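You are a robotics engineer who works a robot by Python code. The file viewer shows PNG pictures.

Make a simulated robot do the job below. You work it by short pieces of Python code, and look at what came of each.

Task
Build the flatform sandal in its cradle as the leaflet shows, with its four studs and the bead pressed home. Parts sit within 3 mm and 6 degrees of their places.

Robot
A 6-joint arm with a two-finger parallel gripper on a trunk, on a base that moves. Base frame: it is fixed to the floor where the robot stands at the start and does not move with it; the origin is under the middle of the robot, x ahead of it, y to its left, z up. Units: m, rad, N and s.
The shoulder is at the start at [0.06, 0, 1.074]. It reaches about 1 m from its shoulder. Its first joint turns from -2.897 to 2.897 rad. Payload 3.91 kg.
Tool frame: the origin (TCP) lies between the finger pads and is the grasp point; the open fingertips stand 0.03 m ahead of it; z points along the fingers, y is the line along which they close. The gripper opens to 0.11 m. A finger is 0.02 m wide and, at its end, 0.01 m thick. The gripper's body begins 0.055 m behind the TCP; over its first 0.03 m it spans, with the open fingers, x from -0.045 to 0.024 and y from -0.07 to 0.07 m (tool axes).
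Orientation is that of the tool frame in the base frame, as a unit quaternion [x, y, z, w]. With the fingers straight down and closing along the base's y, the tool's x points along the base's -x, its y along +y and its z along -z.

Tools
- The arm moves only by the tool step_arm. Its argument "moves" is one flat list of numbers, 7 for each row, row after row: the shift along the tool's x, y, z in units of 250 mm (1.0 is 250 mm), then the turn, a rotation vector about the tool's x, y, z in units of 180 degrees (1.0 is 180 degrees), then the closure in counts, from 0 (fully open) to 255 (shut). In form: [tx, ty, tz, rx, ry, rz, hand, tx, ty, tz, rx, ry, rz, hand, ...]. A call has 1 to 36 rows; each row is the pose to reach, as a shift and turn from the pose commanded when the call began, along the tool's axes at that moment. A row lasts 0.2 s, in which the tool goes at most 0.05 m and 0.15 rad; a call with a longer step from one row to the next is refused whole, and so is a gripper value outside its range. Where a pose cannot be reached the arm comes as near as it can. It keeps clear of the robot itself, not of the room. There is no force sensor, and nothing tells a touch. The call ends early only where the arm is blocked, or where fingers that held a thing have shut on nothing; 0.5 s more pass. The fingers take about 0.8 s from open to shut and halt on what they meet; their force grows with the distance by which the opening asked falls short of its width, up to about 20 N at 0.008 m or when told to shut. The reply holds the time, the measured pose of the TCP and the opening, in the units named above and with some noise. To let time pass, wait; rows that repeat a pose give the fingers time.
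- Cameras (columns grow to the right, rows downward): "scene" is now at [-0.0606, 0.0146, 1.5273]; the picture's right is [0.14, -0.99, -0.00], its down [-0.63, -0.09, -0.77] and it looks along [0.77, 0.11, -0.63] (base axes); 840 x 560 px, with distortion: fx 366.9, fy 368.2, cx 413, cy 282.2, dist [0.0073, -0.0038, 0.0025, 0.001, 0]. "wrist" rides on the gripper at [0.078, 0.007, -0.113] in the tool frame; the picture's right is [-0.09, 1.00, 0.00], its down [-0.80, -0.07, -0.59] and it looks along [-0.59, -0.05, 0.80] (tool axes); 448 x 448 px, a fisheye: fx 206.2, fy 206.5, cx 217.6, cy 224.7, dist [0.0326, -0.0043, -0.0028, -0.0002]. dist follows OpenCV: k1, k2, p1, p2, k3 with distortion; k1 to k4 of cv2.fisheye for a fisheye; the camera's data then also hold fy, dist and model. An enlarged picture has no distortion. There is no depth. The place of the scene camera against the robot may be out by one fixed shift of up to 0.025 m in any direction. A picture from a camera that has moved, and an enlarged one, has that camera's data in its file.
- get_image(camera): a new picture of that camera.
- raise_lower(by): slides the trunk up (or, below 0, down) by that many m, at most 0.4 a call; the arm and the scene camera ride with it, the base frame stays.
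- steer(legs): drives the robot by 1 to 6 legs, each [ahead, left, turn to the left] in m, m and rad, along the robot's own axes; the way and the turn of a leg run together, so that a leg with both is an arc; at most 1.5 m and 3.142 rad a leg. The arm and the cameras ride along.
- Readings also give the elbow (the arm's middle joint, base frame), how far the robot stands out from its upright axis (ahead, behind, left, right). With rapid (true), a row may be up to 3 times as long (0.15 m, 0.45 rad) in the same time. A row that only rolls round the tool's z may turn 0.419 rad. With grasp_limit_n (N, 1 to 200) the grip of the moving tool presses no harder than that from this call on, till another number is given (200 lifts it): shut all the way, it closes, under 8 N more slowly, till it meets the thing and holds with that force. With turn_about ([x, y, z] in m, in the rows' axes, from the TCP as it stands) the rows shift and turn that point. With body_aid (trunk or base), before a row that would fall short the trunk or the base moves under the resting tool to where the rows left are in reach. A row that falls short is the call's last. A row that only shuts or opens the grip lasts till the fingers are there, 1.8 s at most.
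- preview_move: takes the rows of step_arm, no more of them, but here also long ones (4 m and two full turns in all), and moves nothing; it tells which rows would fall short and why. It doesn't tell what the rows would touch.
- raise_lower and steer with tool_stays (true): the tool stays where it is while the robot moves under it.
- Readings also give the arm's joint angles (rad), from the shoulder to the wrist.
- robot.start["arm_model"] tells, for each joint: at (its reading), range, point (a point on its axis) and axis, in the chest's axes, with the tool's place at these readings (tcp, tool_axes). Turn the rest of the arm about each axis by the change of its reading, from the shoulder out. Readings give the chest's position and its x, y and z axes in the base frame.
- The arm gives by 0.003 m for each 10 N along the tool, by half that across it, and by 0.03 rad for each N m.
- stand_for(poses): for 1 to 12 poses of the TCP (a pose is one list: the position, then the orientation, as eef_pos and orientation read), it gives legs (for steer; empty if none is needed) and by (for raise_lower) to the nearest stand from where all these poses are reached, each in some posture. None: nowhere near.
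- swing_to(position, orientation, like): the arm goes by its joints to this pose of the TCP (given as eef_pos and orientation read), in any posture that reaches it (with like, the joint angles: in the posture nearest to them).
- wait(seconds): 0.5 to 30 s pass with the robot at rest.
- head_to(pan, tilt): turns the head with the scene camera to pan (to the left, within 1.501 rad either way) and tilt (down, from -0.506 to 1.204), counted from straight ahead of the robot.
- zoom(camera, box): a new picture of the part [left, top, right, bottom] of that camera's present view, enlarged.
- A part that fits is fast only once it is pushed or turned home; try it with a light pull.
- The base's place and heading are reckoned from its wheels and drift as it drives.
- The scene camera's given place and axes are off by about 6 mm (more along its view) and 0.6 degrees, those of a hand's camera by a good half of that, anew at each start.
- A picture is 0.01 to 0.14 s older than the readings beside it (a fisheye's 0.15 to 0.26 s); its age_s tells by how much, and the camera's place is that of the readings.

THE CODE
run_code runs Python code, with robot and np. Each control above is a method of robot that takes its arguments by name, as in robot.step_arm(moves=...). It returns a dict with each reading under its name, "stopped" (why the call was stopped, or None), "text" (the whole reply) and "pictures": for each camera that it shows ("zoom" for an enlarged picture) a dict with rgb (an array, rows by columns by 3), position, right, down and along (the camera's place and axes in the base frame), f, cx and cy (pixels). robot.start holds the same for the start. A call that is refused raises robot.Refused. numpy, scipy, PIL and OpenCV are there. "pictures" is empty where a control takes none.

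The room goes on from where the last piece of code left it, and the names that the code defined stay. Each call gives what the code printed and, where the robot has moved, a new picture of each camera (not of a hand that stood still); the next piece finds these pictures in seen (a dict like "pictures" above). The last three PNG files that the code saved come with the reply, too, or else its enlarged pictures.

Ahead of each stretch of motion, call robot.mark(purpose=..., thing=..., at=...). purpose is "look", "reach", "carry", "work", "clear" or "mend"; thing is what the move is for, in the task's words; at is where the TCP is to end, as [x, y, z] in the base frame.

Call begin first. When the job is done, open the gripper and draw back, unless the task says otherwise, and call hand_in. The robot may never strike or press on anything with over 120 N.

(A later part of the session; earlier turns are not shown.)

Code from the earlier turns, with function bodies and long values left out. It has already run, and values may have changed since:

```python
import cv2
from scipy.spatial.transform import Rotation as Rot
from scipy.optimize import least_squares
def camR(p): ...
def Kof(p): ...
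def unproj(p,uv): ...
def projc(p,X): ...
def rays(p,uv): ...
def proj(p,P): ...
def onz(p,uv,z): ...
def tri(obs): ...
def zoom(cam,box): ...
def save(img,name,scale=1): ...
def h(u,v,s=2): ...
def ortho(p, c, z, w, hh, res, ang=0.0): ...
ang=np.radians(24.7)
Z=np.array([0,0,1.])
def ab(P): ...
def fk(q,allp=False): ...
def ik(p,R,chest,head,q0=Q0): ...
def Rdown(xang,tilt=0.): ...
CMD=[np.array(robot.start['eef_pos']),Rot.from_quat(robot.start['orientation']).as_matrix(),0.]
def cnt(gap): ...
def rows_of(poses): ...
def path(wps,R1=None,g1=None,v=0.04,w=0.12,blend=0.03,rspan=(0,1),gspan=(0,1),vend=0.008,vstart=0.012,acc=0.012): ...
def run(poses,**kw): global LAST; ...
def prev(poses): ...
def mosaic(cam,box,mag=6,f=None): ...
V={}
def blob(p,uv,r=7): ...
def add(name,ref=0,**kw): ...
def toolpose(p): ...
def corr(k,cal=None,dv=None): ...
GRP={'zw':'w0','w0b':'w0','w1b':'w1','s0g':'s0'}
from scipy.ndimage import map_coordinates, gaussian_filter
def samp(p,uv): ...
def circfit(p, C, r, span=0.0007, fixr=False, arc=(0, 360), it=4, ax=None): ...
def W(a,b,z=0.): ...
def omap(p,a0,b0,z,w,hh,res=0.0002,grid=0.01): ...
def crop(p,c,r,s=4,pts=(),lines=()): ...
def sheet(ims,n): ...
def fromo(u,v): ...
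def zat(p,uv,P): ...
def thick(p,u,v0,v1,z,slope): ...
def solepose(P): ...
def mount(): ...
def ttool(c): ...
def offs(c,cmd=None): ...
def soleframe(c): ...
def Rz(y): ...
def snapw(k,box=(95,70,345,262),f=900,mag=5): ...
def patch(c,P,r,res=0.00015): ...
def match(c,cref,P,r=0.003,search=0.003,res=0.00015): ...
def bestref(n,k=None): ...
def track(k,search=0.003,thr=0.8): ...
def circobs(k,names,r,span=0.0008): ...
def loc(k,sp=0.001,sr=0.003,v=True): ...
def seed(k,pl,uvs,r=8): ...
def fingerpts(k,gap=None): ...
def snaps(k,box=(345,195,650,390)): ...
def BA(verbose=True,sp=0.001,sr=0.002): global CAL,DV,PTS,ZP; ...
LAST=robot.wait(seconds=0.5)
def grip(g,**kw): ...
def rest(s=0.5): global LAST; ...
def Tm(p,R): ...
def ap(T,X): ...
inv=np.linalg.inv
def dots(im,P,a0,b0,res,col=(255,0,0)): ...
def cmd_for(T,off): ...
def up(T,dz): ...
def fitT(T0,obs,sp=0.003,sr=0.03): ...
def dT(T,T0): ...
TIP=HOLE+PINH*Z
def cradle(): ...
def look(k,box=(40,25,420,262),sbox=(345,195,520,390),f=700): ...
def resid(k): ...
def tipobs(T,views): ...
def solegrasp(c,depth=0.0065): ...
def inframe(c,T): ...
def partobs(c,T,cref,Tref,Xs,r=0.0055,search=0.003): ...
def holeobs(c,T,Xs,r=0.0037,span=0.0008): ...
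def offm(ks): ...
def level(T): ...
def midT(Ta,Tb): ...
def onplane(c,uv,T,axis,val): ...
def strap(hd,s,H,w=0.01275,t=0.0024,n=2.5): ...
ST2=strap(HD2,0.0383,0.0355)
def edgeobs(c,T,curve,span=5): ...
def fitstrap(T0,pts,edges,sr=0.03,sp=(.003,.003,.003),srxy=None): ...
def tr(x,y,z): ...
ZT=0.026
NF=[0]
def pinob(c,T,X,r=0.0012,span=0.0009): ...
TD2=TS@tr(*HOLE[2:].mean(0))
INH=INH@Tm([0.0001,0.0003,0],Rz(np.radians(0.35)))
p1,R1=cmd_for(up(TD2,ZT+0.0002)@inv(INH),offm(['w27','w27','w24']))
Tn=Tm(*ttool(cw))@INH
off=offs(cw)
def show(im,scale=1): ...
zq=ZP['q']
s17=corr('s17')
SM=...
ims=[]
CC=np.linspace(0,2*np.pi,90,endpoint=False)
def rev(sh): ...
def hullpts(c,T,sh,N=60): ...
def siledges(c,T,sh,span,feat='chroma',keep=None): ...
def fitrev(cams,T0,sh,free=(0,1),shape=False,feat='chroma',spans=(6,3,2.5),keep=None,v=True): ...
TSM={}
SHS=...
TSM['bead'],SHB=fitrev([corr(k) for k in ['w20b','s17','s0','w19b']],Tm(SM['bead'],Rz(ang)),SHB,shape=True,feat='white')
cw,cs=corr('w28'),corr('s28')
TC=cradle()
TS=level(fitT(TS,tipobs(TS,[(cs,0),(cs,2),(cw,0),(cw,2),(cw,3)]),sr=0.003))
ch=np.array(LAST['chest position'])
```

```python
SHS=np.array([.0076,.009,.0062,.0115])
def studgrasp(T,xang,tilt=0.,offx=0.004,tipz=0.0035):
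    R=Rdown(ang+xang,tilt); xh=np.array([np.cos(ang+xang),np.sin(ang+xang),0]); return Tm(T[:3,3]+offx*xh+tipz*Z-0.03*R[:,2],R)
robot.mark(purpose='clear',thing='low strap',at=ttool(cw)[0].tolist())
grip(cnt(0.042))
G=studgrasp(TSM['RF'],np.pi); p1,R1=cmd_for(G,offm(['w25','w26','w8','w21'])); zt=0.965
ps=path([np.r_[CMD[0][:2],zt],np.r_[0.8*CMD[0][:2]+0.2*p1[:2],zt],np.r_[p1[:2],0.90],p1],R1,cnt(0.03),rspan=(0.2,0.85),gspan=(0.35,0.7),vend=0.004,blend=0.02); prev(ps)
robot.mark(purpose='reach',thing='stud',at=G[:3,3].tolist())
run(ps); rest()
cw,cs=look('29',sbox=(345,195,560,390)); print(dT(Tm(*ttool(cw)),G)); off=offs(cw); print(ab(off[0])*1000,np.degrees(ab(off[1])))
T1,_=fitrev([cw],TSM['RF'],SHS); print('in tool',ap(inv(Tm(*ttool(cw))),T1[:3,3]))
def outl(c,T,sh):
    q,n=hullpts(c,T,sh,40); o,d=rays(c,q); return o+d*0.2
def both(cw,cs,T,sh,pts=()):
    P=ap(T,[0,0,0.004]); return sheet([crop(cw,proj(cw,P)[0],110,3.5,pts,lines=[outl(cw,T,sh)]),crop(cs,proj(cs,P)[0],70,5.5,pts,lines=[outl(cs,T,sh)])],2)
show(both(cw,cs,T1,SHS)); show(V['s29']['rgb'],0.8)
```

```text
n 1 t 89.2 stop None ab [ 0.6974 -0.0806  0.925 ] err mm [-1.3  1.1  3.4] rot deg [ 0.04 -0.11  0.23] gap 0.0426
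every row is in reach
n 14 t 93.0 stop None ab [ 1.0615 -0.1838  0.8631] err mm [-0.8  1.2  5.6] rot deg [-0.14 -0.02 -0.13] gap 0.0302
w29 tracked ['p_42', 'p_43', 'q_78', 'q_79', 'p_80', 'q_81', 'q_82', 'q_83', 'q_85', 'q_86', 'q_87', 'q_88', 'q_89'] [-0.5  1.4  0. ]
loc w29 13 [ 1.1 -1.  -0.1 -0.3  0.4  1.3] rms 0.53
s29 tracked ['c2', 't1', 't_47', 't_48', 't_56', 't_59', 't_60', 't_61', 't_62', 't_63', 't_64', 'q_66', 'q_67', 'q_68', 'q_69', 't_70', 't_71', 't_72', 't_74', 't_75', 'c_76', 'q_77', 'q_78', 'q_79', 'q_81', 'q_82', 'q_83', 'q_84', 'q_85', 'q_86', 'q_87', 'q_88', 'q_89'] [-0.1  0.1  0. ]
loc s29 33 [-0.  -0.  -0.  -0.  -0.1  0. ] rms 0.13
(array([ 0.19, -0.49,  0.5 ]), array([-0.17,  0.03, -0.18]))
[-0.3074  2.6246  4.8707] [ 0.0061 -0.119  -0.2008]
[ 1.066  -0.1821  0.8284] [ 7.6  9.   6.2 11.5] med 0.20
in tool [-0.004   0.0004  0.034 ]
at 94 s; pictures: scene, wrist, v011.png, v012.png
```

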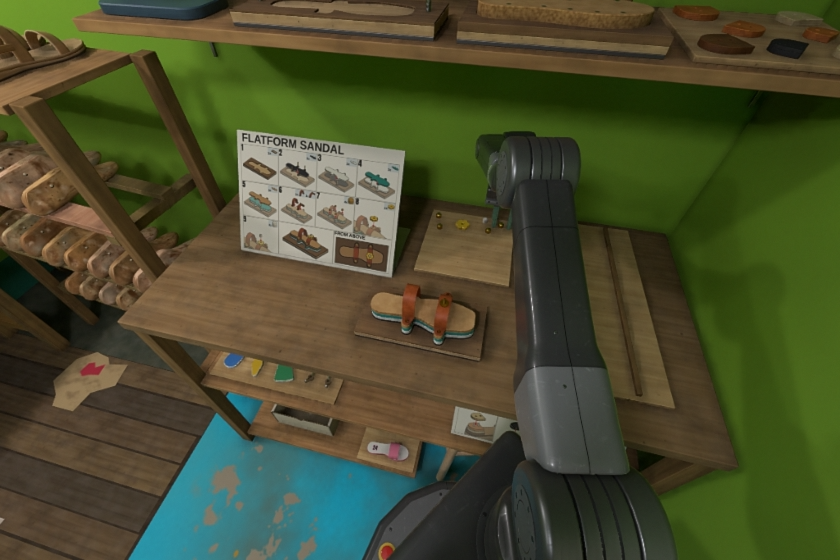

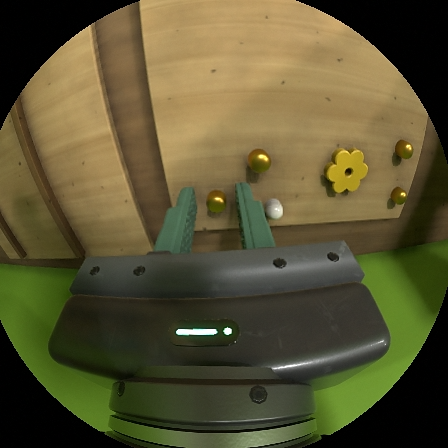

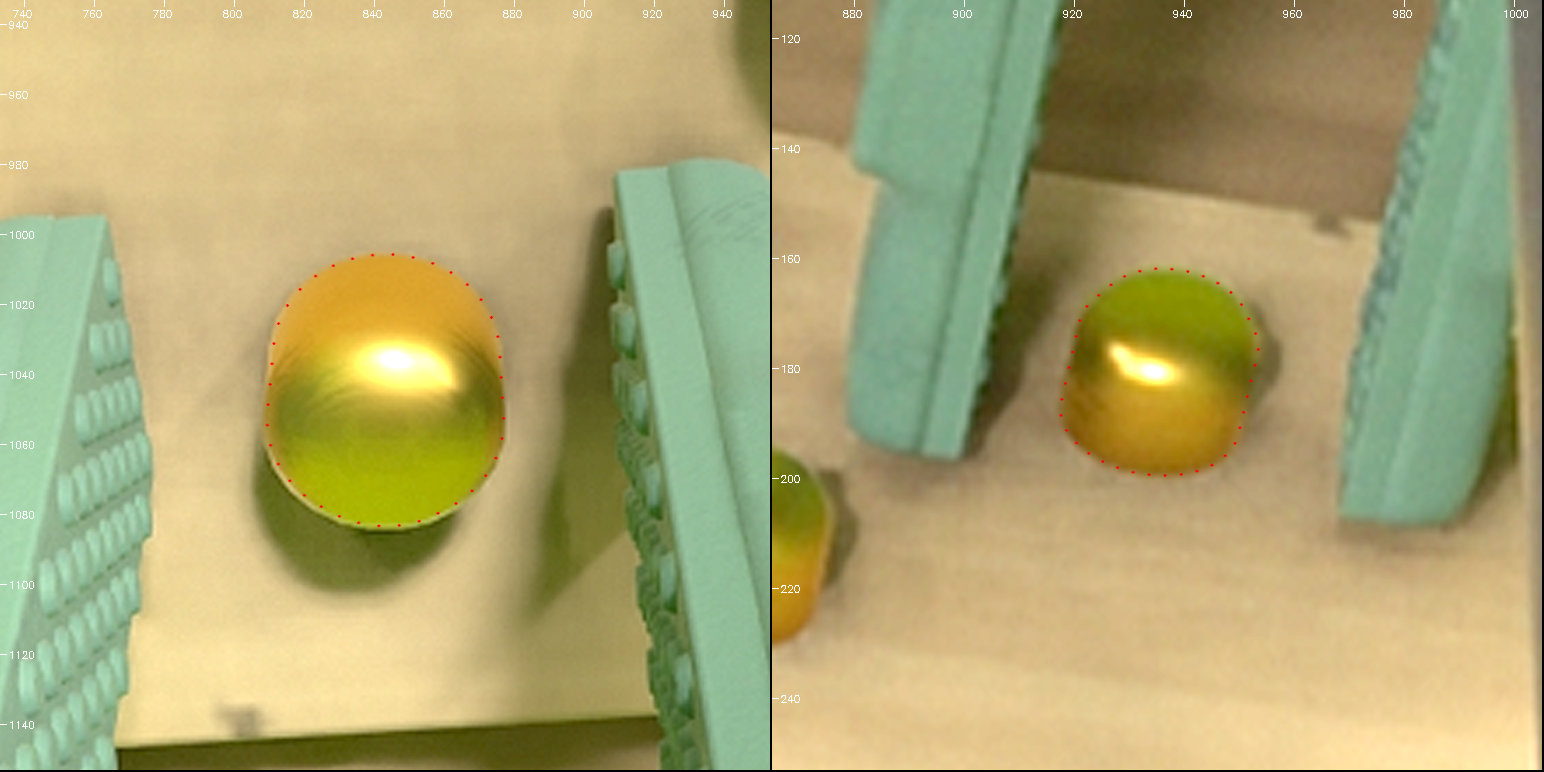

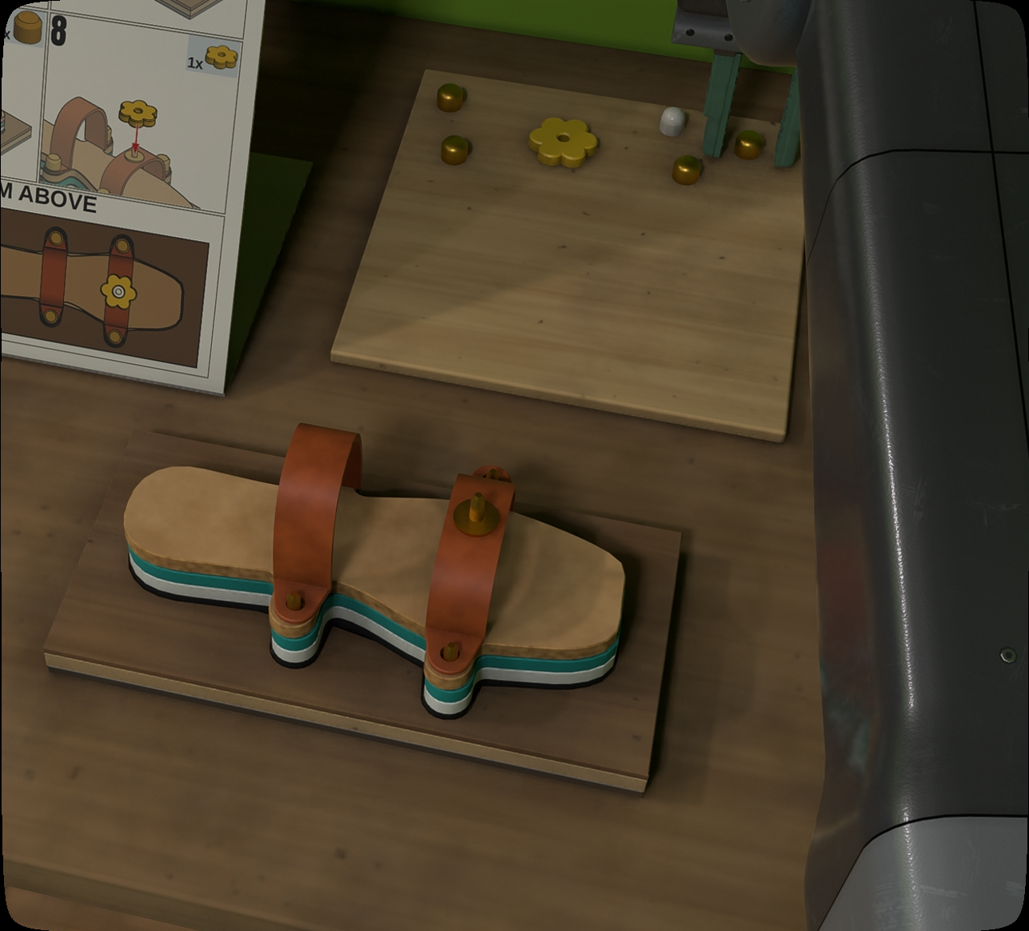

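```python
ends=lambda q,n:np.abs(n[:,1])>0.35
def gripstud(k,T1,sh,feat='chroma'):
    global INH
    grip(255,grasp_limit_n=200); rest(); cw,_=look(k,sbox=None); Tt=Tm(*ttool(cw)); x=ap(inv(Tt),T1[:3,3]); x[1]=-0.0001; T0=T1.copy(); T0[:2,3]=ap(Tt,x)[:2]
    T2,_=fitrev([cw],T0,sh,keep=ends,feat=feat,spans=(3,2,2)); yaw=np.arctan2(Tt[1,0],Tt[0,0]); T2[:3,:3]=Rz(yaw); INH=inv(Tt)@T2; print('in tool',INH[:3,3],'gap',LAST['finger_gap'])
    return cw,T2
cw,T2=gripstud('30',T1,SHS); im0=crop(cw,proj(cw,T2[:3,3]+.004*Z)[0],80,3,lines=[outl(cw,T2,SHS)]); show(im0)
assert 0.012<LAST['finger_gap']<0.017
def pinT(i,xang): return Tm(ap(TS,TIP[i]),Rz(ang+xang))
TP=pinT(2,np.pi-0.015)
p1,R1=cmd_for(up(TP,0.004)@inv(INH),offm(['w27','w28'])); zt=0.975
ps=path([CMD[0]+0.045*Z,np.r_[0.3*CMD[0][:2]+0.7*p1[:2],zt],np.r_[p1[:2],zt],p1],R1,rspan=(0.2,0.8),vstart=0.008,vend=0.004,acc=0.01,blend=0.02)
robot.mark(purpose='carry',thing='stud',at=(up(TP,-0.0086)@inv(INH))[:3,3].tolist())
run(ps); rest()
cw,cs=look('31'); Tn=Tm(*ttool(cw))@INH; print(dT(Tn,TP)); off=offs(cw); print(ab(off[0])*1000,np.degrees(ab(off[1])))
show(both(cw,cs,Tn,SHS,ap(TS,TIP)))
```

```text
n 1 t 94.5 stop None ab [ 1.0615 -0.1834  0.8636] err mm [-0.9  1.6  6.1] rot deg [-0.14 -0.02 -0.13] gap 0.0155
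w30 tracked ['p_42', 'p_43', 'q_78', 'q_79', 'p_80', 'q_81', 'q_82', 'q_83', 'q_85', 'q_86', 'q_87', 'q_88', 'q_89'] [-0.4 -0.1  0. ]
loc w30 13 [ 0.3  0.2 -0.4  1.   0.5 -0.4] rms 0.47
[ 1.0659 -0.1822  0.8284] [ 7.6  9.   6.2 11.5] med 0.16
in tool [-0.0041  0.0001  0.0345] gap 0.0155
n 17 t 99.6 stop None ab [ 0.6437 -0.0799  0.9195] err mm [-0.9  1.   3.2] rot deg [-0.09 -0.36  0.02] gap 0.0155
w31 tracked ['c2', 't1', 'p1', 'p2', 'p_41', 'p_45', 't_47', 't_48', 't_49', 't_56', 't_60', 't_61', 't_62', 't_63', 't_64', 't_70', 't_71', 't_72', 't_74', 't_75', 'c_76'] [ 0.1 -1.6  0. ]
loc w31 21 [-0.8  1.2  0.1  0.6 -0.1  0.1] rms 0.22
s31 tracked ['c2', 't1', 't_56', 't_60', 't_61', 't_62', 't_63', 't_64', 'q_69', 't_70', 't_71', 't_72', 't_74', 't_75', 'c_76', 'q_86'] [0.  0.1 0. ]
loc s31 16 [ 0.1 -0.1  0.2 -0.1  0.2  0.1] rms 0.29
(array([-0.63, -0.86,  2.82]), array([-0.24, -0.04, -0.27]))
[-2.1724  2.3085  3.3174] [-0.0827 -0.2073 -0.0682]
at 100 s; pictures: scene, wrist, v013.png, v014.png
```

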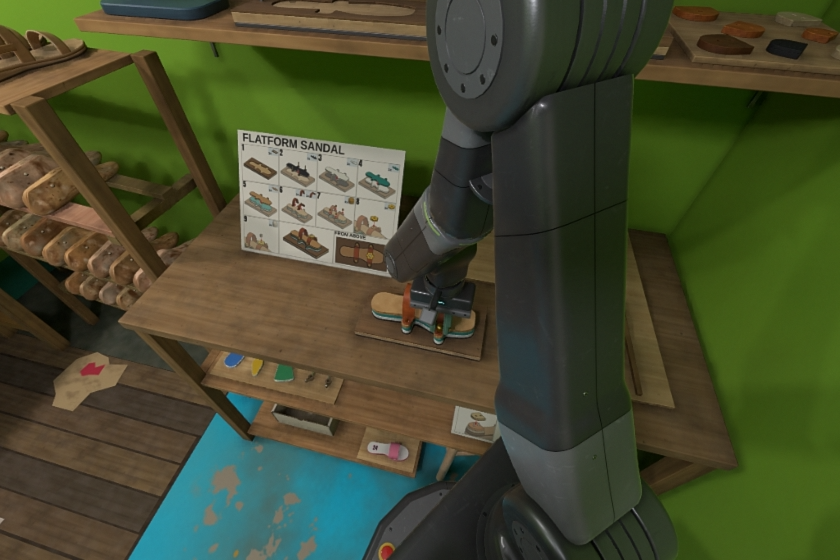

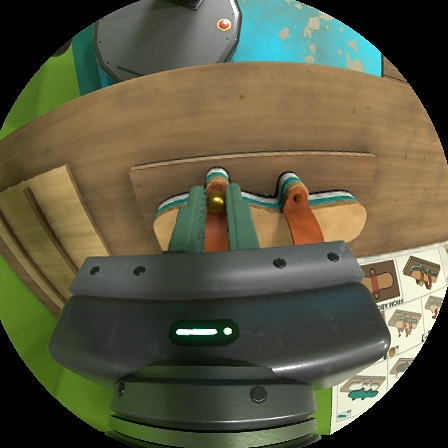

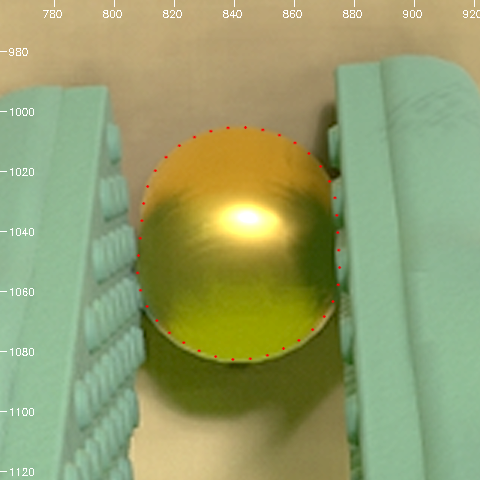

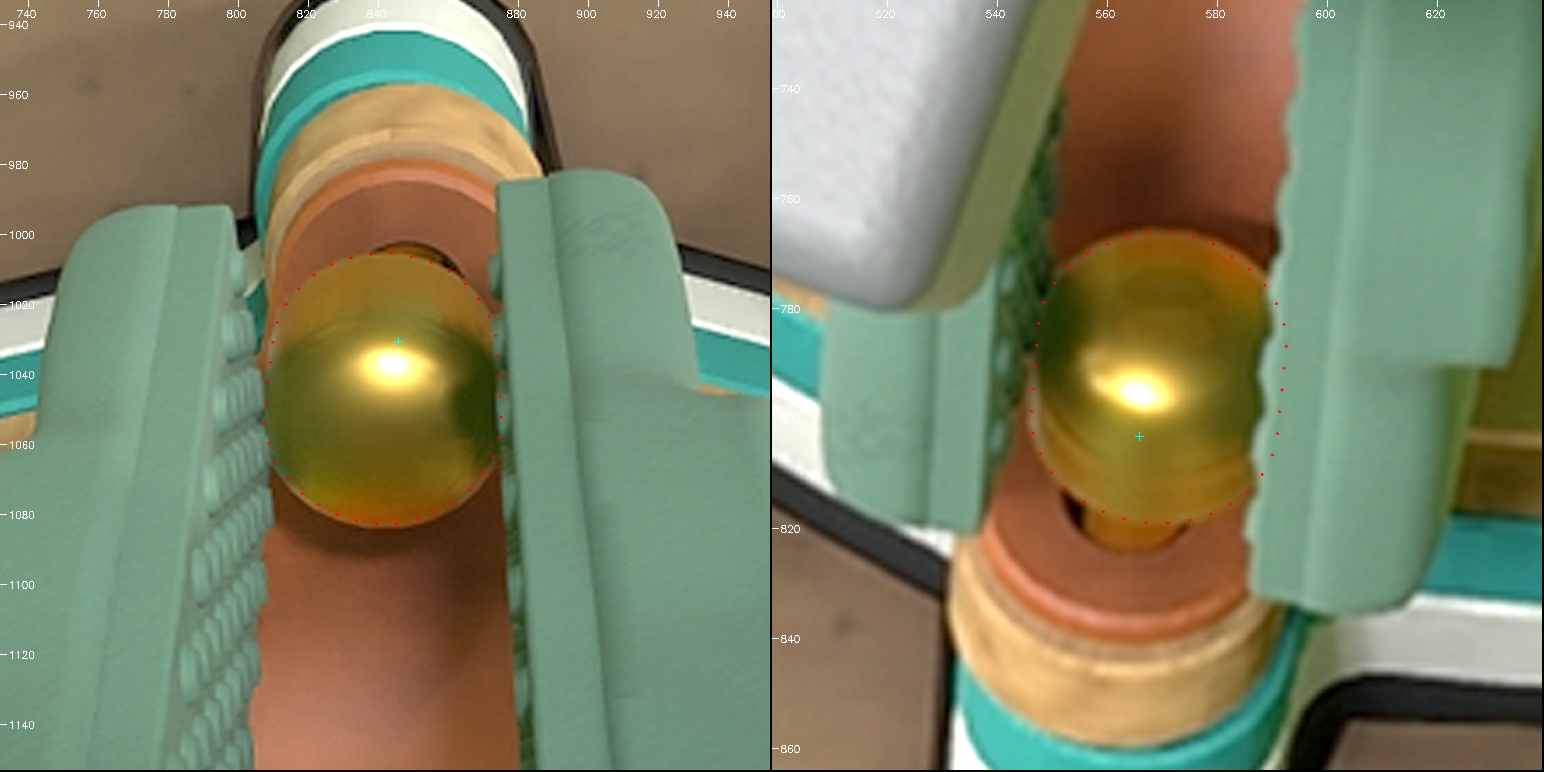

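```python
TS1=level(fitT(TS,tipobs(TS,[(corr('s29'),0),(corr('s29'),2),(cw,0),(cs,0)]),sr=0.002,sp=0.001)); print(dT(TS1,TS)); TS1[2,3]=TS[2,3]; TS=TS1; TP=pinT(2,np.pi-0.015)
HOME=-0.0086
o_=offm(['w31','w31','w31','w28']); p1,R1=cmd_for(up(TP,HOME-0.001)@inv(INH),o_)
robot.mark(purpose='work',thing='stud',at=(up(TP,HOME)@inv(INH))[:3,3].tolist())
run(path([np.r_[p1[:2],CMD[0][2]-0.0005],p1],R1,v=0.003,vstart=0.0012,vend=0.0015,acc=0.0007,blend=0.0005,rspan=(0,0.12))); rest()
def studstate(k,sh=None,sbox=(345,195,520,390)):
    global cw,cs,Tn,off
    sh=SHS if sh is None else sh
    cw,cs=look(k,sbox=sbox); Tn=Tm(*ttool(cw))@INH; print('stud by hand',dT(Tn,TP)); off=offs(cw); print('off',ab(off[0])*1000,np.degrees(ab(off[1])))
    show(both(cw,cs,Tn,sh,ap(TS,TIP)))
studstate('32')
```

```text
fit px [ 0.2  0.  -0.  -0.1 -0.  -0.1 -0.1  0. ]
(array([-0.09, -0.06, -0.03]), array([ 0.  ,  0.  , -0.01]))
n 6 t 101.4 stop None ab [ 0.6433 -0.0782  0.9104] err mm [-1.6  2.3  6.9] rot deg [-0.01  0.06  0.27] gap 0.0155
w32 tracked ['c2', 't1', 't_47', 't_48', 't_56', 't_60', 't_61', 't_62', 't_63', 't_64', 't_70', 't_71', 't_72', 't_74', 't_75'] [ 0.4 -1.7  0. ]
loc w32 15 [-1.1  1.4 -1.2  0.6  0.1 -0. ] rms 0.16
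s32 tracked ['c2', 't1', 't_56', 't_60', 't_61', 't_62', 't_63', 't_64', 'q_69', 't_70', 't_71', 't_72', 't_74', 't_75', 'c_76', 'q_86'] [-0.  0.  0.]
loc s32 16 [-0.  -0.1  0.2  0.1  0.  -0.1] rms 0.21
stud by hand (array([-0.05, -0.03, -7.11]), array([0.16, 0.2 , 0.24]))
off [-1.8209  2.3652  6.2467] [ 0.1351 -0.001   0.2323]
at 102 s; pictures: scene, wrist, v015.png
```

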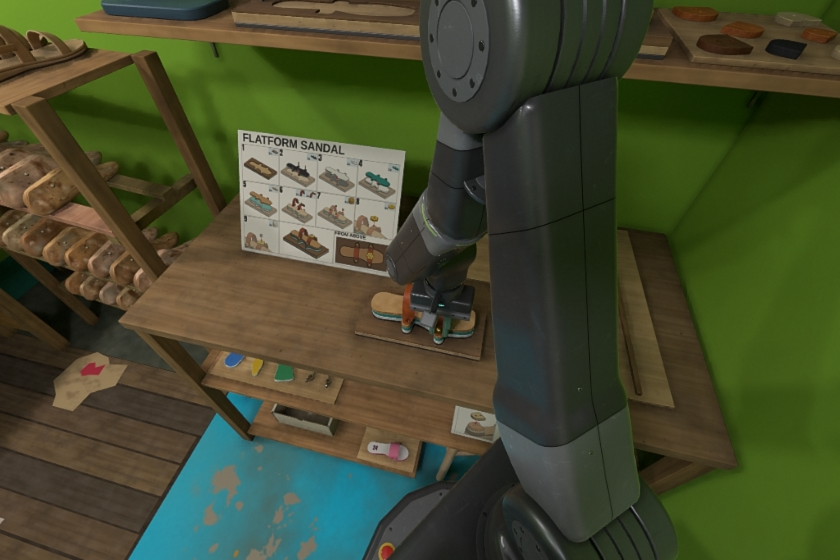

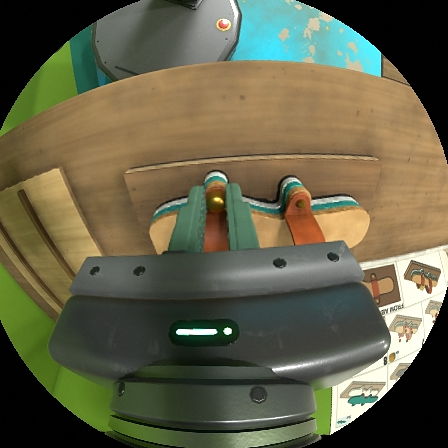

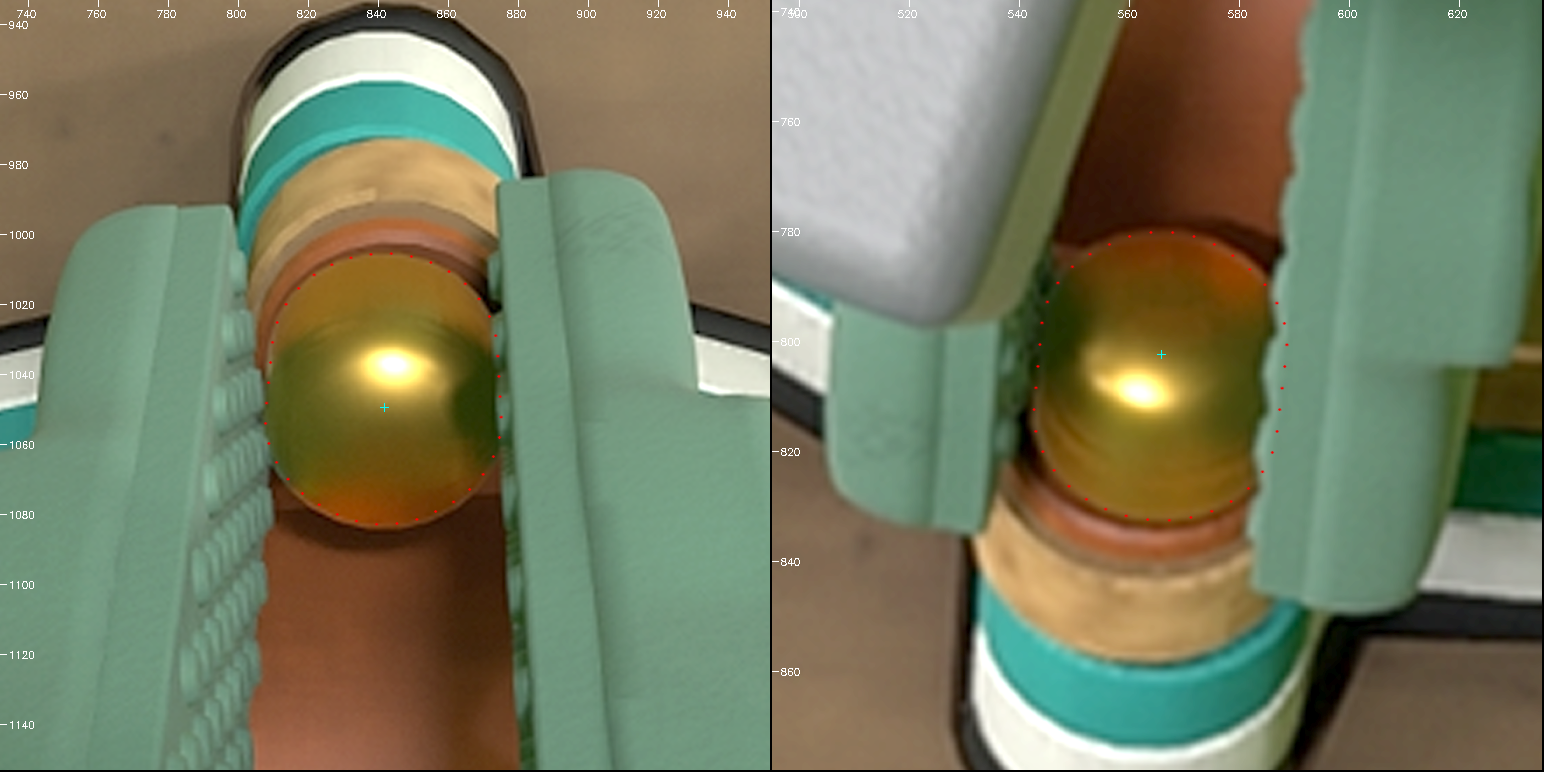

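```python
def dz(d,n=3,**kw): return run([(CMD[0]+Z*d*(i+1)/n,CMD[1],CMD[2]) for i in range(n)],**kw)
dz(-0.004); rest(); studstate('33')
```

```text
n 3 t 102.8 stop None ab [ 0.644  -0.0787  0.9064] err mm [-0.8  1.7  6.9] rot deg [ 0.04 -0.17  0.27] gap 0.0154
w33 tracked ['c2', 't1', 'p1', 'p2', 'p_41', 't_47', 't_48', 't_49', 't_56', 't_60', 't_61', 't_62', 't_63', 't_64', 't_70', 't_71', 't_72', 't_74', 't_75'] [-0.5  1.   0. ]
loc w33 19 [ 0.8 -0.5 -0.6 -0.4 -0.9  0.6] rms 0.19
s33 tracked ['c2', 't1', 't_56', 't_60', 't_61', 't_62', 't_63', 't_64', 'q_69', 't_70', 't_71', 't_72', 't_74', 't_75', 'q_86'] [-0.   0.1  0. ]
loc s33 15 [-0.   0.  -0.1  0.  -0.1 -0.2] rms 0.18
stud by hand (array([  0.1 ,   0.05, -10.73]), array([ 0.09, -0.05,  0.2 ]))
off [-1.8142  2.4874  6.6142] [ 0.0688 -0.2418  0.189 ]
at 103 s; pictures: scene, wrist, v016.png
```

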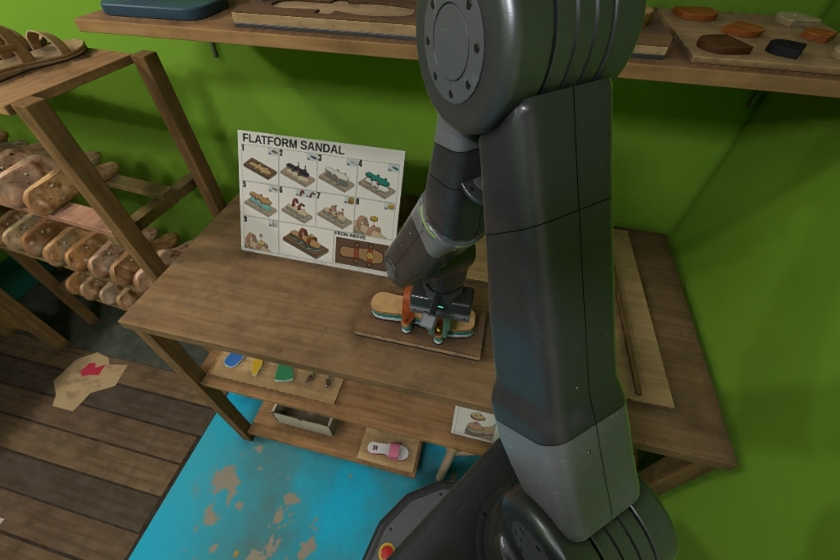

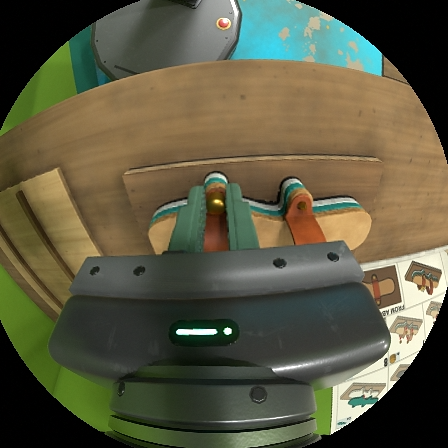

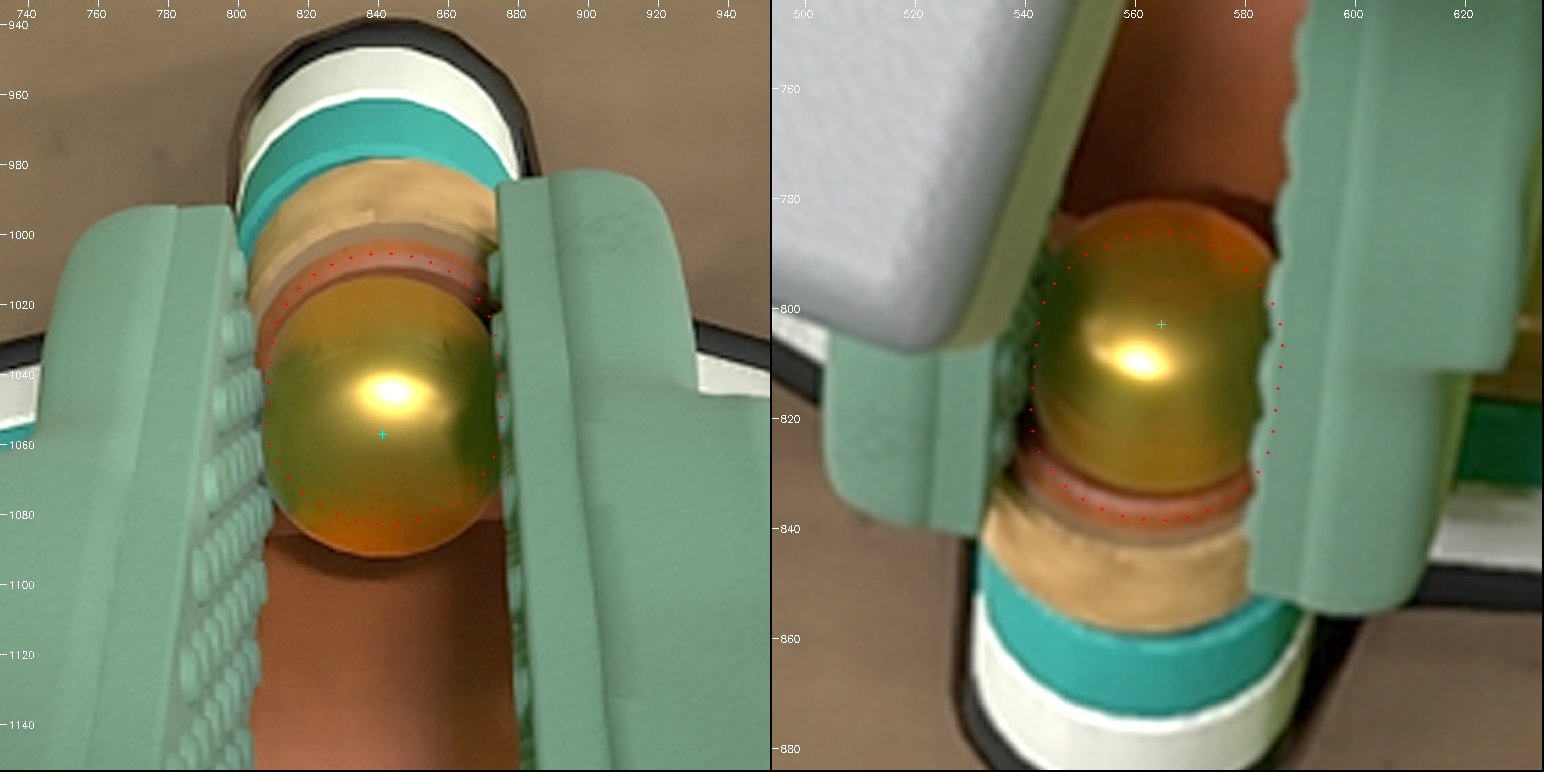

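```python
P0=ap(TS,TIP[0]); ims=[]
for k in('w28','w33','w27','w24'):
    c=corr(k); ims.append(crop(c,proj(c,P0-0.007*Z)[0],70,3.3))
show(sheet(ims,4))
V['s33z']=mosaic('scene',[395,300,465,352],8); GRP['s33z']='s33'; show(crop(V['s33z'],(280,230),(250,150),3.5))
Tst,_=fitrev([cw,cs],up(TP,-0.0071),SHS,free=(2,),keep=ends,feat='any',spans=(2,1.5)); print(dT(Tst,TP))
Tst,_=fitrev([corr('w32'),corr('s32')],up(TP,-0.0071),SHS,free=(2,),keep=ends,feat='any',spans=(2,1.5)); print(dT(Tst,TP))
```

```text
[ 0.647  -0.0781  0.8753] [ 7.6  9.   6.2 11.5] med 0.63
(array([ 0.  ,  0.  , -7.02]), array([0., 0., 0.]))
[ 0.647  -0.0781  0.8753] [ 7.6  9.   6.2 11.5] med 0.55
(array([ 0.  ,  0.  , -6.99]), array([0., 0., 0.]))
at 103 s; pictures: v017.png, v018.png
```

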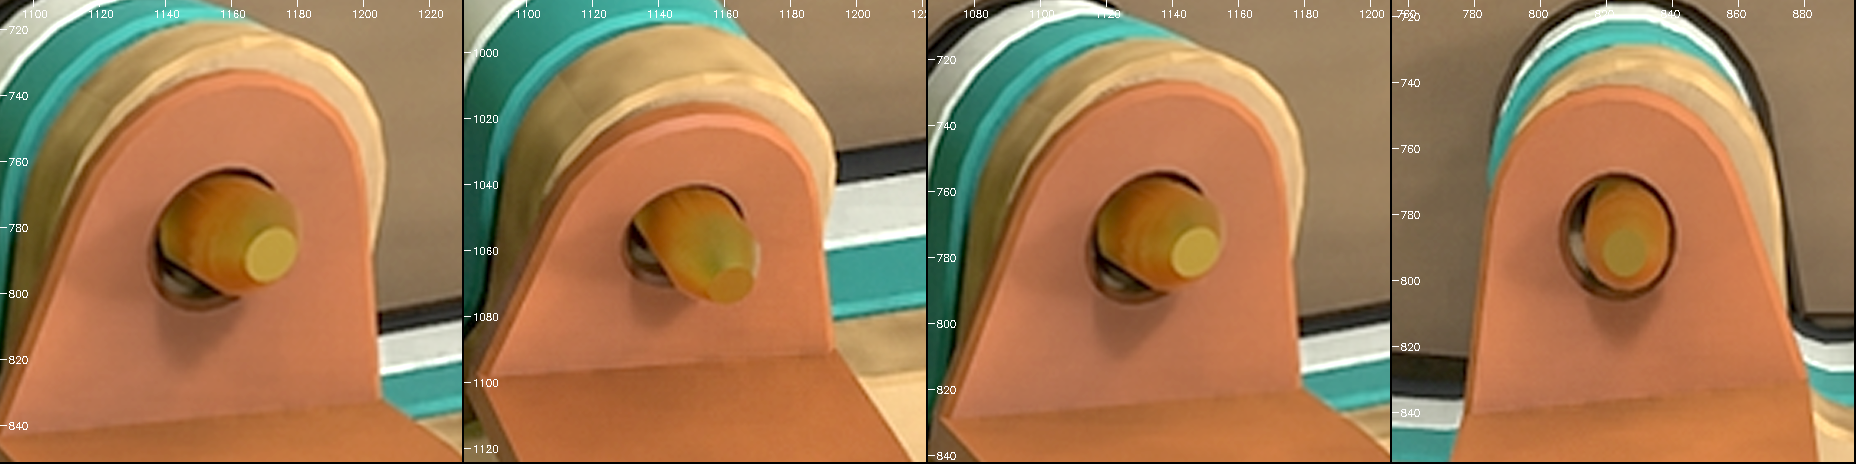

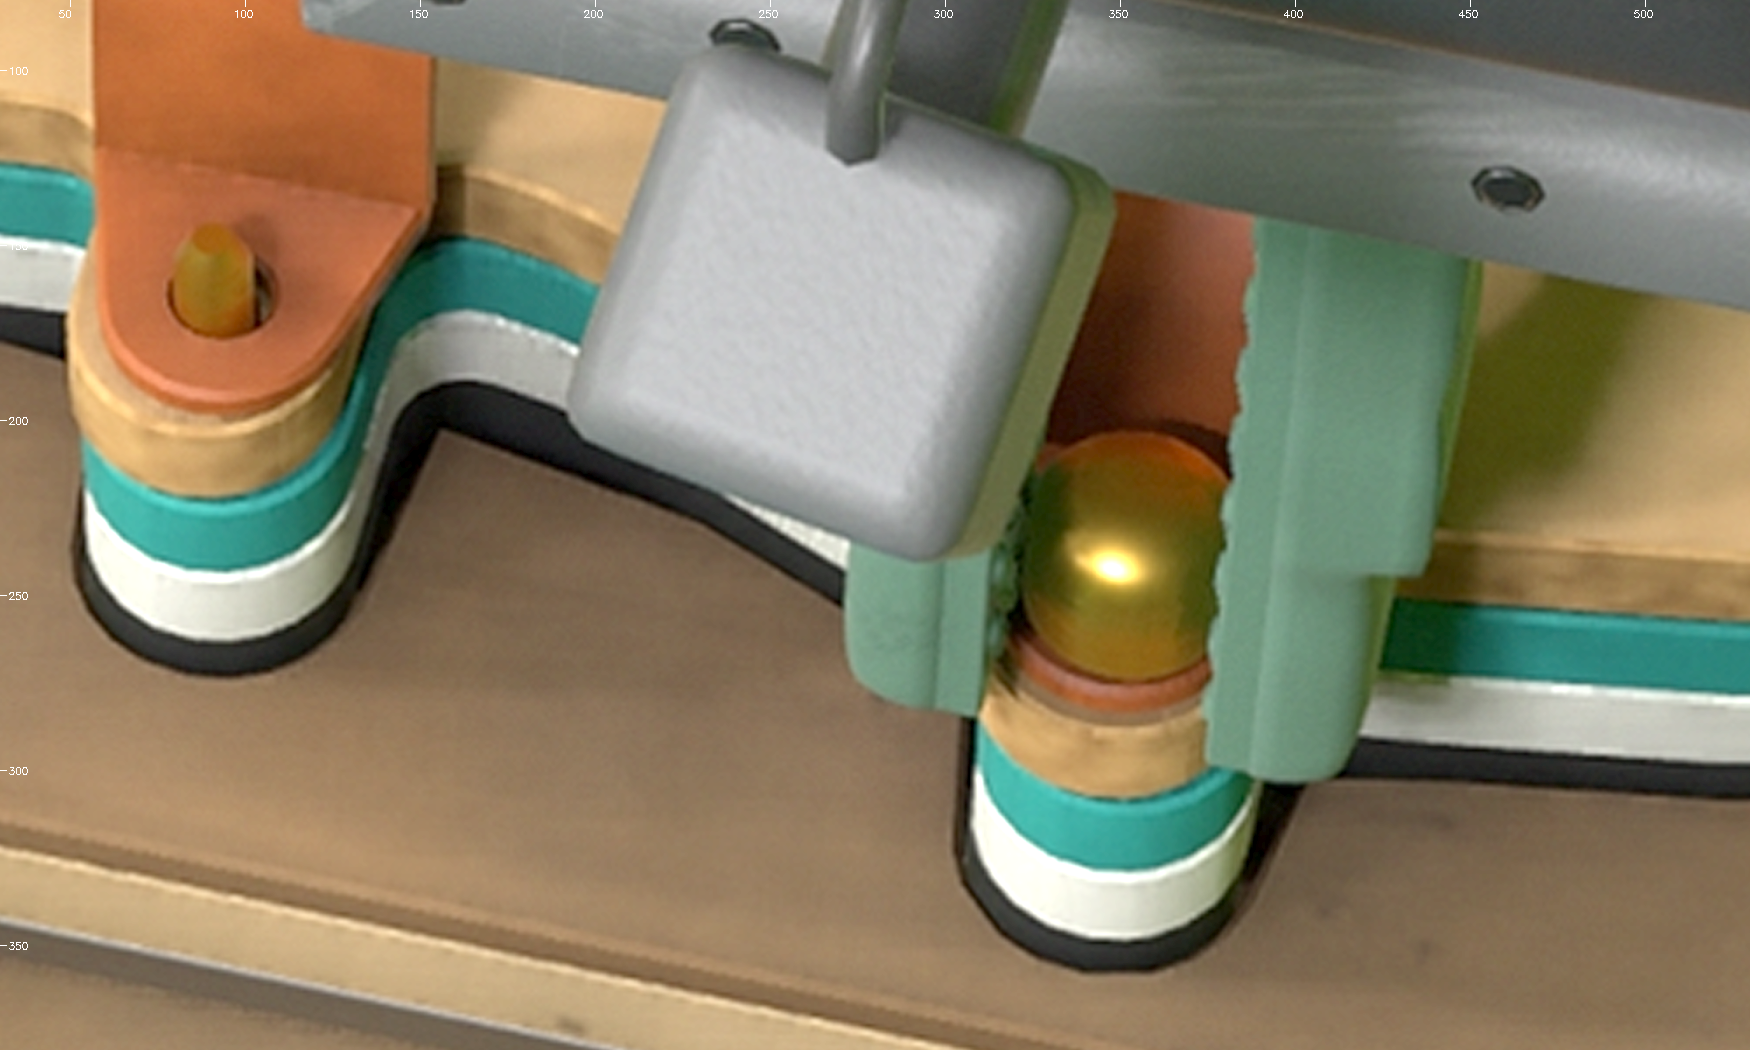

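```python
cc={k:corr(k) for k in('w28','w33','w27','w24','s33z')}
Xh,e=tri([(cc['w28'],(1155,783.5)),(cc['w33'],(1147.5,1055.5)),(cc['w27'],(1133.5,774.3)),(cc['s33z'],(94.3,162.5))]); print(ab(Xh),e)
Xt,e=tri([(cc['w28'],(1172,788.3)),(cc['w33'],(1161.7,1070.3)),(cc['w27'],(1146,778.3)),(cc['s33z'],(91,149))]); print(ab(Xt),e,Xh[2]-Xt[2])
Xc,e=tri([(cc['w28'],(1205,832.5)),(cc['w33'],(1193,1090)),(cc['w27'],(1179,818.5)),(cc['s33z'],(57.5,122))]); print(ab(Xc),e,Xc[2]-Xt[2])
```

```text
[ 0.6581 -0.0071  0.8752] [0.0001, 0.0002, 0.0002, 0.0001]
[ 0.6577 -0.0063  0.882 ] [0.0002, 0.0001, 0.0001, 0.0003] -0.006797062085868499
[0.6692 0.0056 0.8747] [0.0002, 0.0, 0.0002, 0.0001] -0.007385005463170002
at 103 s; pictures: none, as the robot has not moved
```

```python
robot.mark(purpose='work',thing='stud',at=(ttool(cw)[0]+0.0035*Z).tolist())
dz(0.006,4,grasp_limit_n=3); rest(); studstate('34')
def studz(cams,z0=-0.007,sh=None,sp=(4,2,1.5)):
    Tst,_=fitrev(cams,up(TP,z0),SHS if sh is None else sh,free=(2,),keep=ends,feat='any',spans=sp); print('stud z',dT(Tst,TP)[0][2]); return Tst
studz([cw,cs]); print(dT(fitT(TS,tipobs(TS,[(cw,0),(cs,0)]),sr=0.002,sp=0.002),TS))
show(sheet([crop(V[k],(560,800),(130,110),3.5) for k in('s33','s34')],2))
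```

```text
n 4 t 104.6 stop None ab [ 0.6423 -0.0794  0.9088] err mm [-2.6  1.   3.3] rot deg [-0.09 -0.08  0.27] gap 0.016
w34 tracked ['c2', 't1', 'p1', 'p2', 'p_41', 't_47', 't_48', 't_49', 't_56', 't_60', 't_61', 't_62', 't_63', 't_64', 't_70', 't_71', 't_72', 't_74', 't_75', 'c_76'] [-2.   0.6  0. ]
loc w34 20 [ 1.7  0.3 -0.8  0.2 -1.8 -1.2] rms 0.27
s34 tracked ['c2', 't1', 't_56', 't_60', 't_61', 't_62', 't_63', 't_64', 'q_69', 't_70', 't_71', 't_72', 't_74', 't_75', 'q_86'] [-0. -0.  0.]
loc s34 15 [ 0.1 -0.1 -0.   0.1  0.   0.2] rms 0.15
stud by hand (array([-0.53, -0.17, -7.41]), array([-0.14,  0.02,  0.14]))
off [-2.4109  2.4092  3.9337] [-0.1598 -0.1757  0.1324]
[ 0.647  -0.0781  0.8772] [ 7.6  9.   6.2 11.5] med 0.66
stud z -5.12
fit px [-0.1  0.  -0.1  0. ]
(array([ 0.2 , -0.1 ,  1.08]), array([ 0.,  0., -0.]))
at 105 s; pictures: scene, wrist, v019.png, v020.png
```

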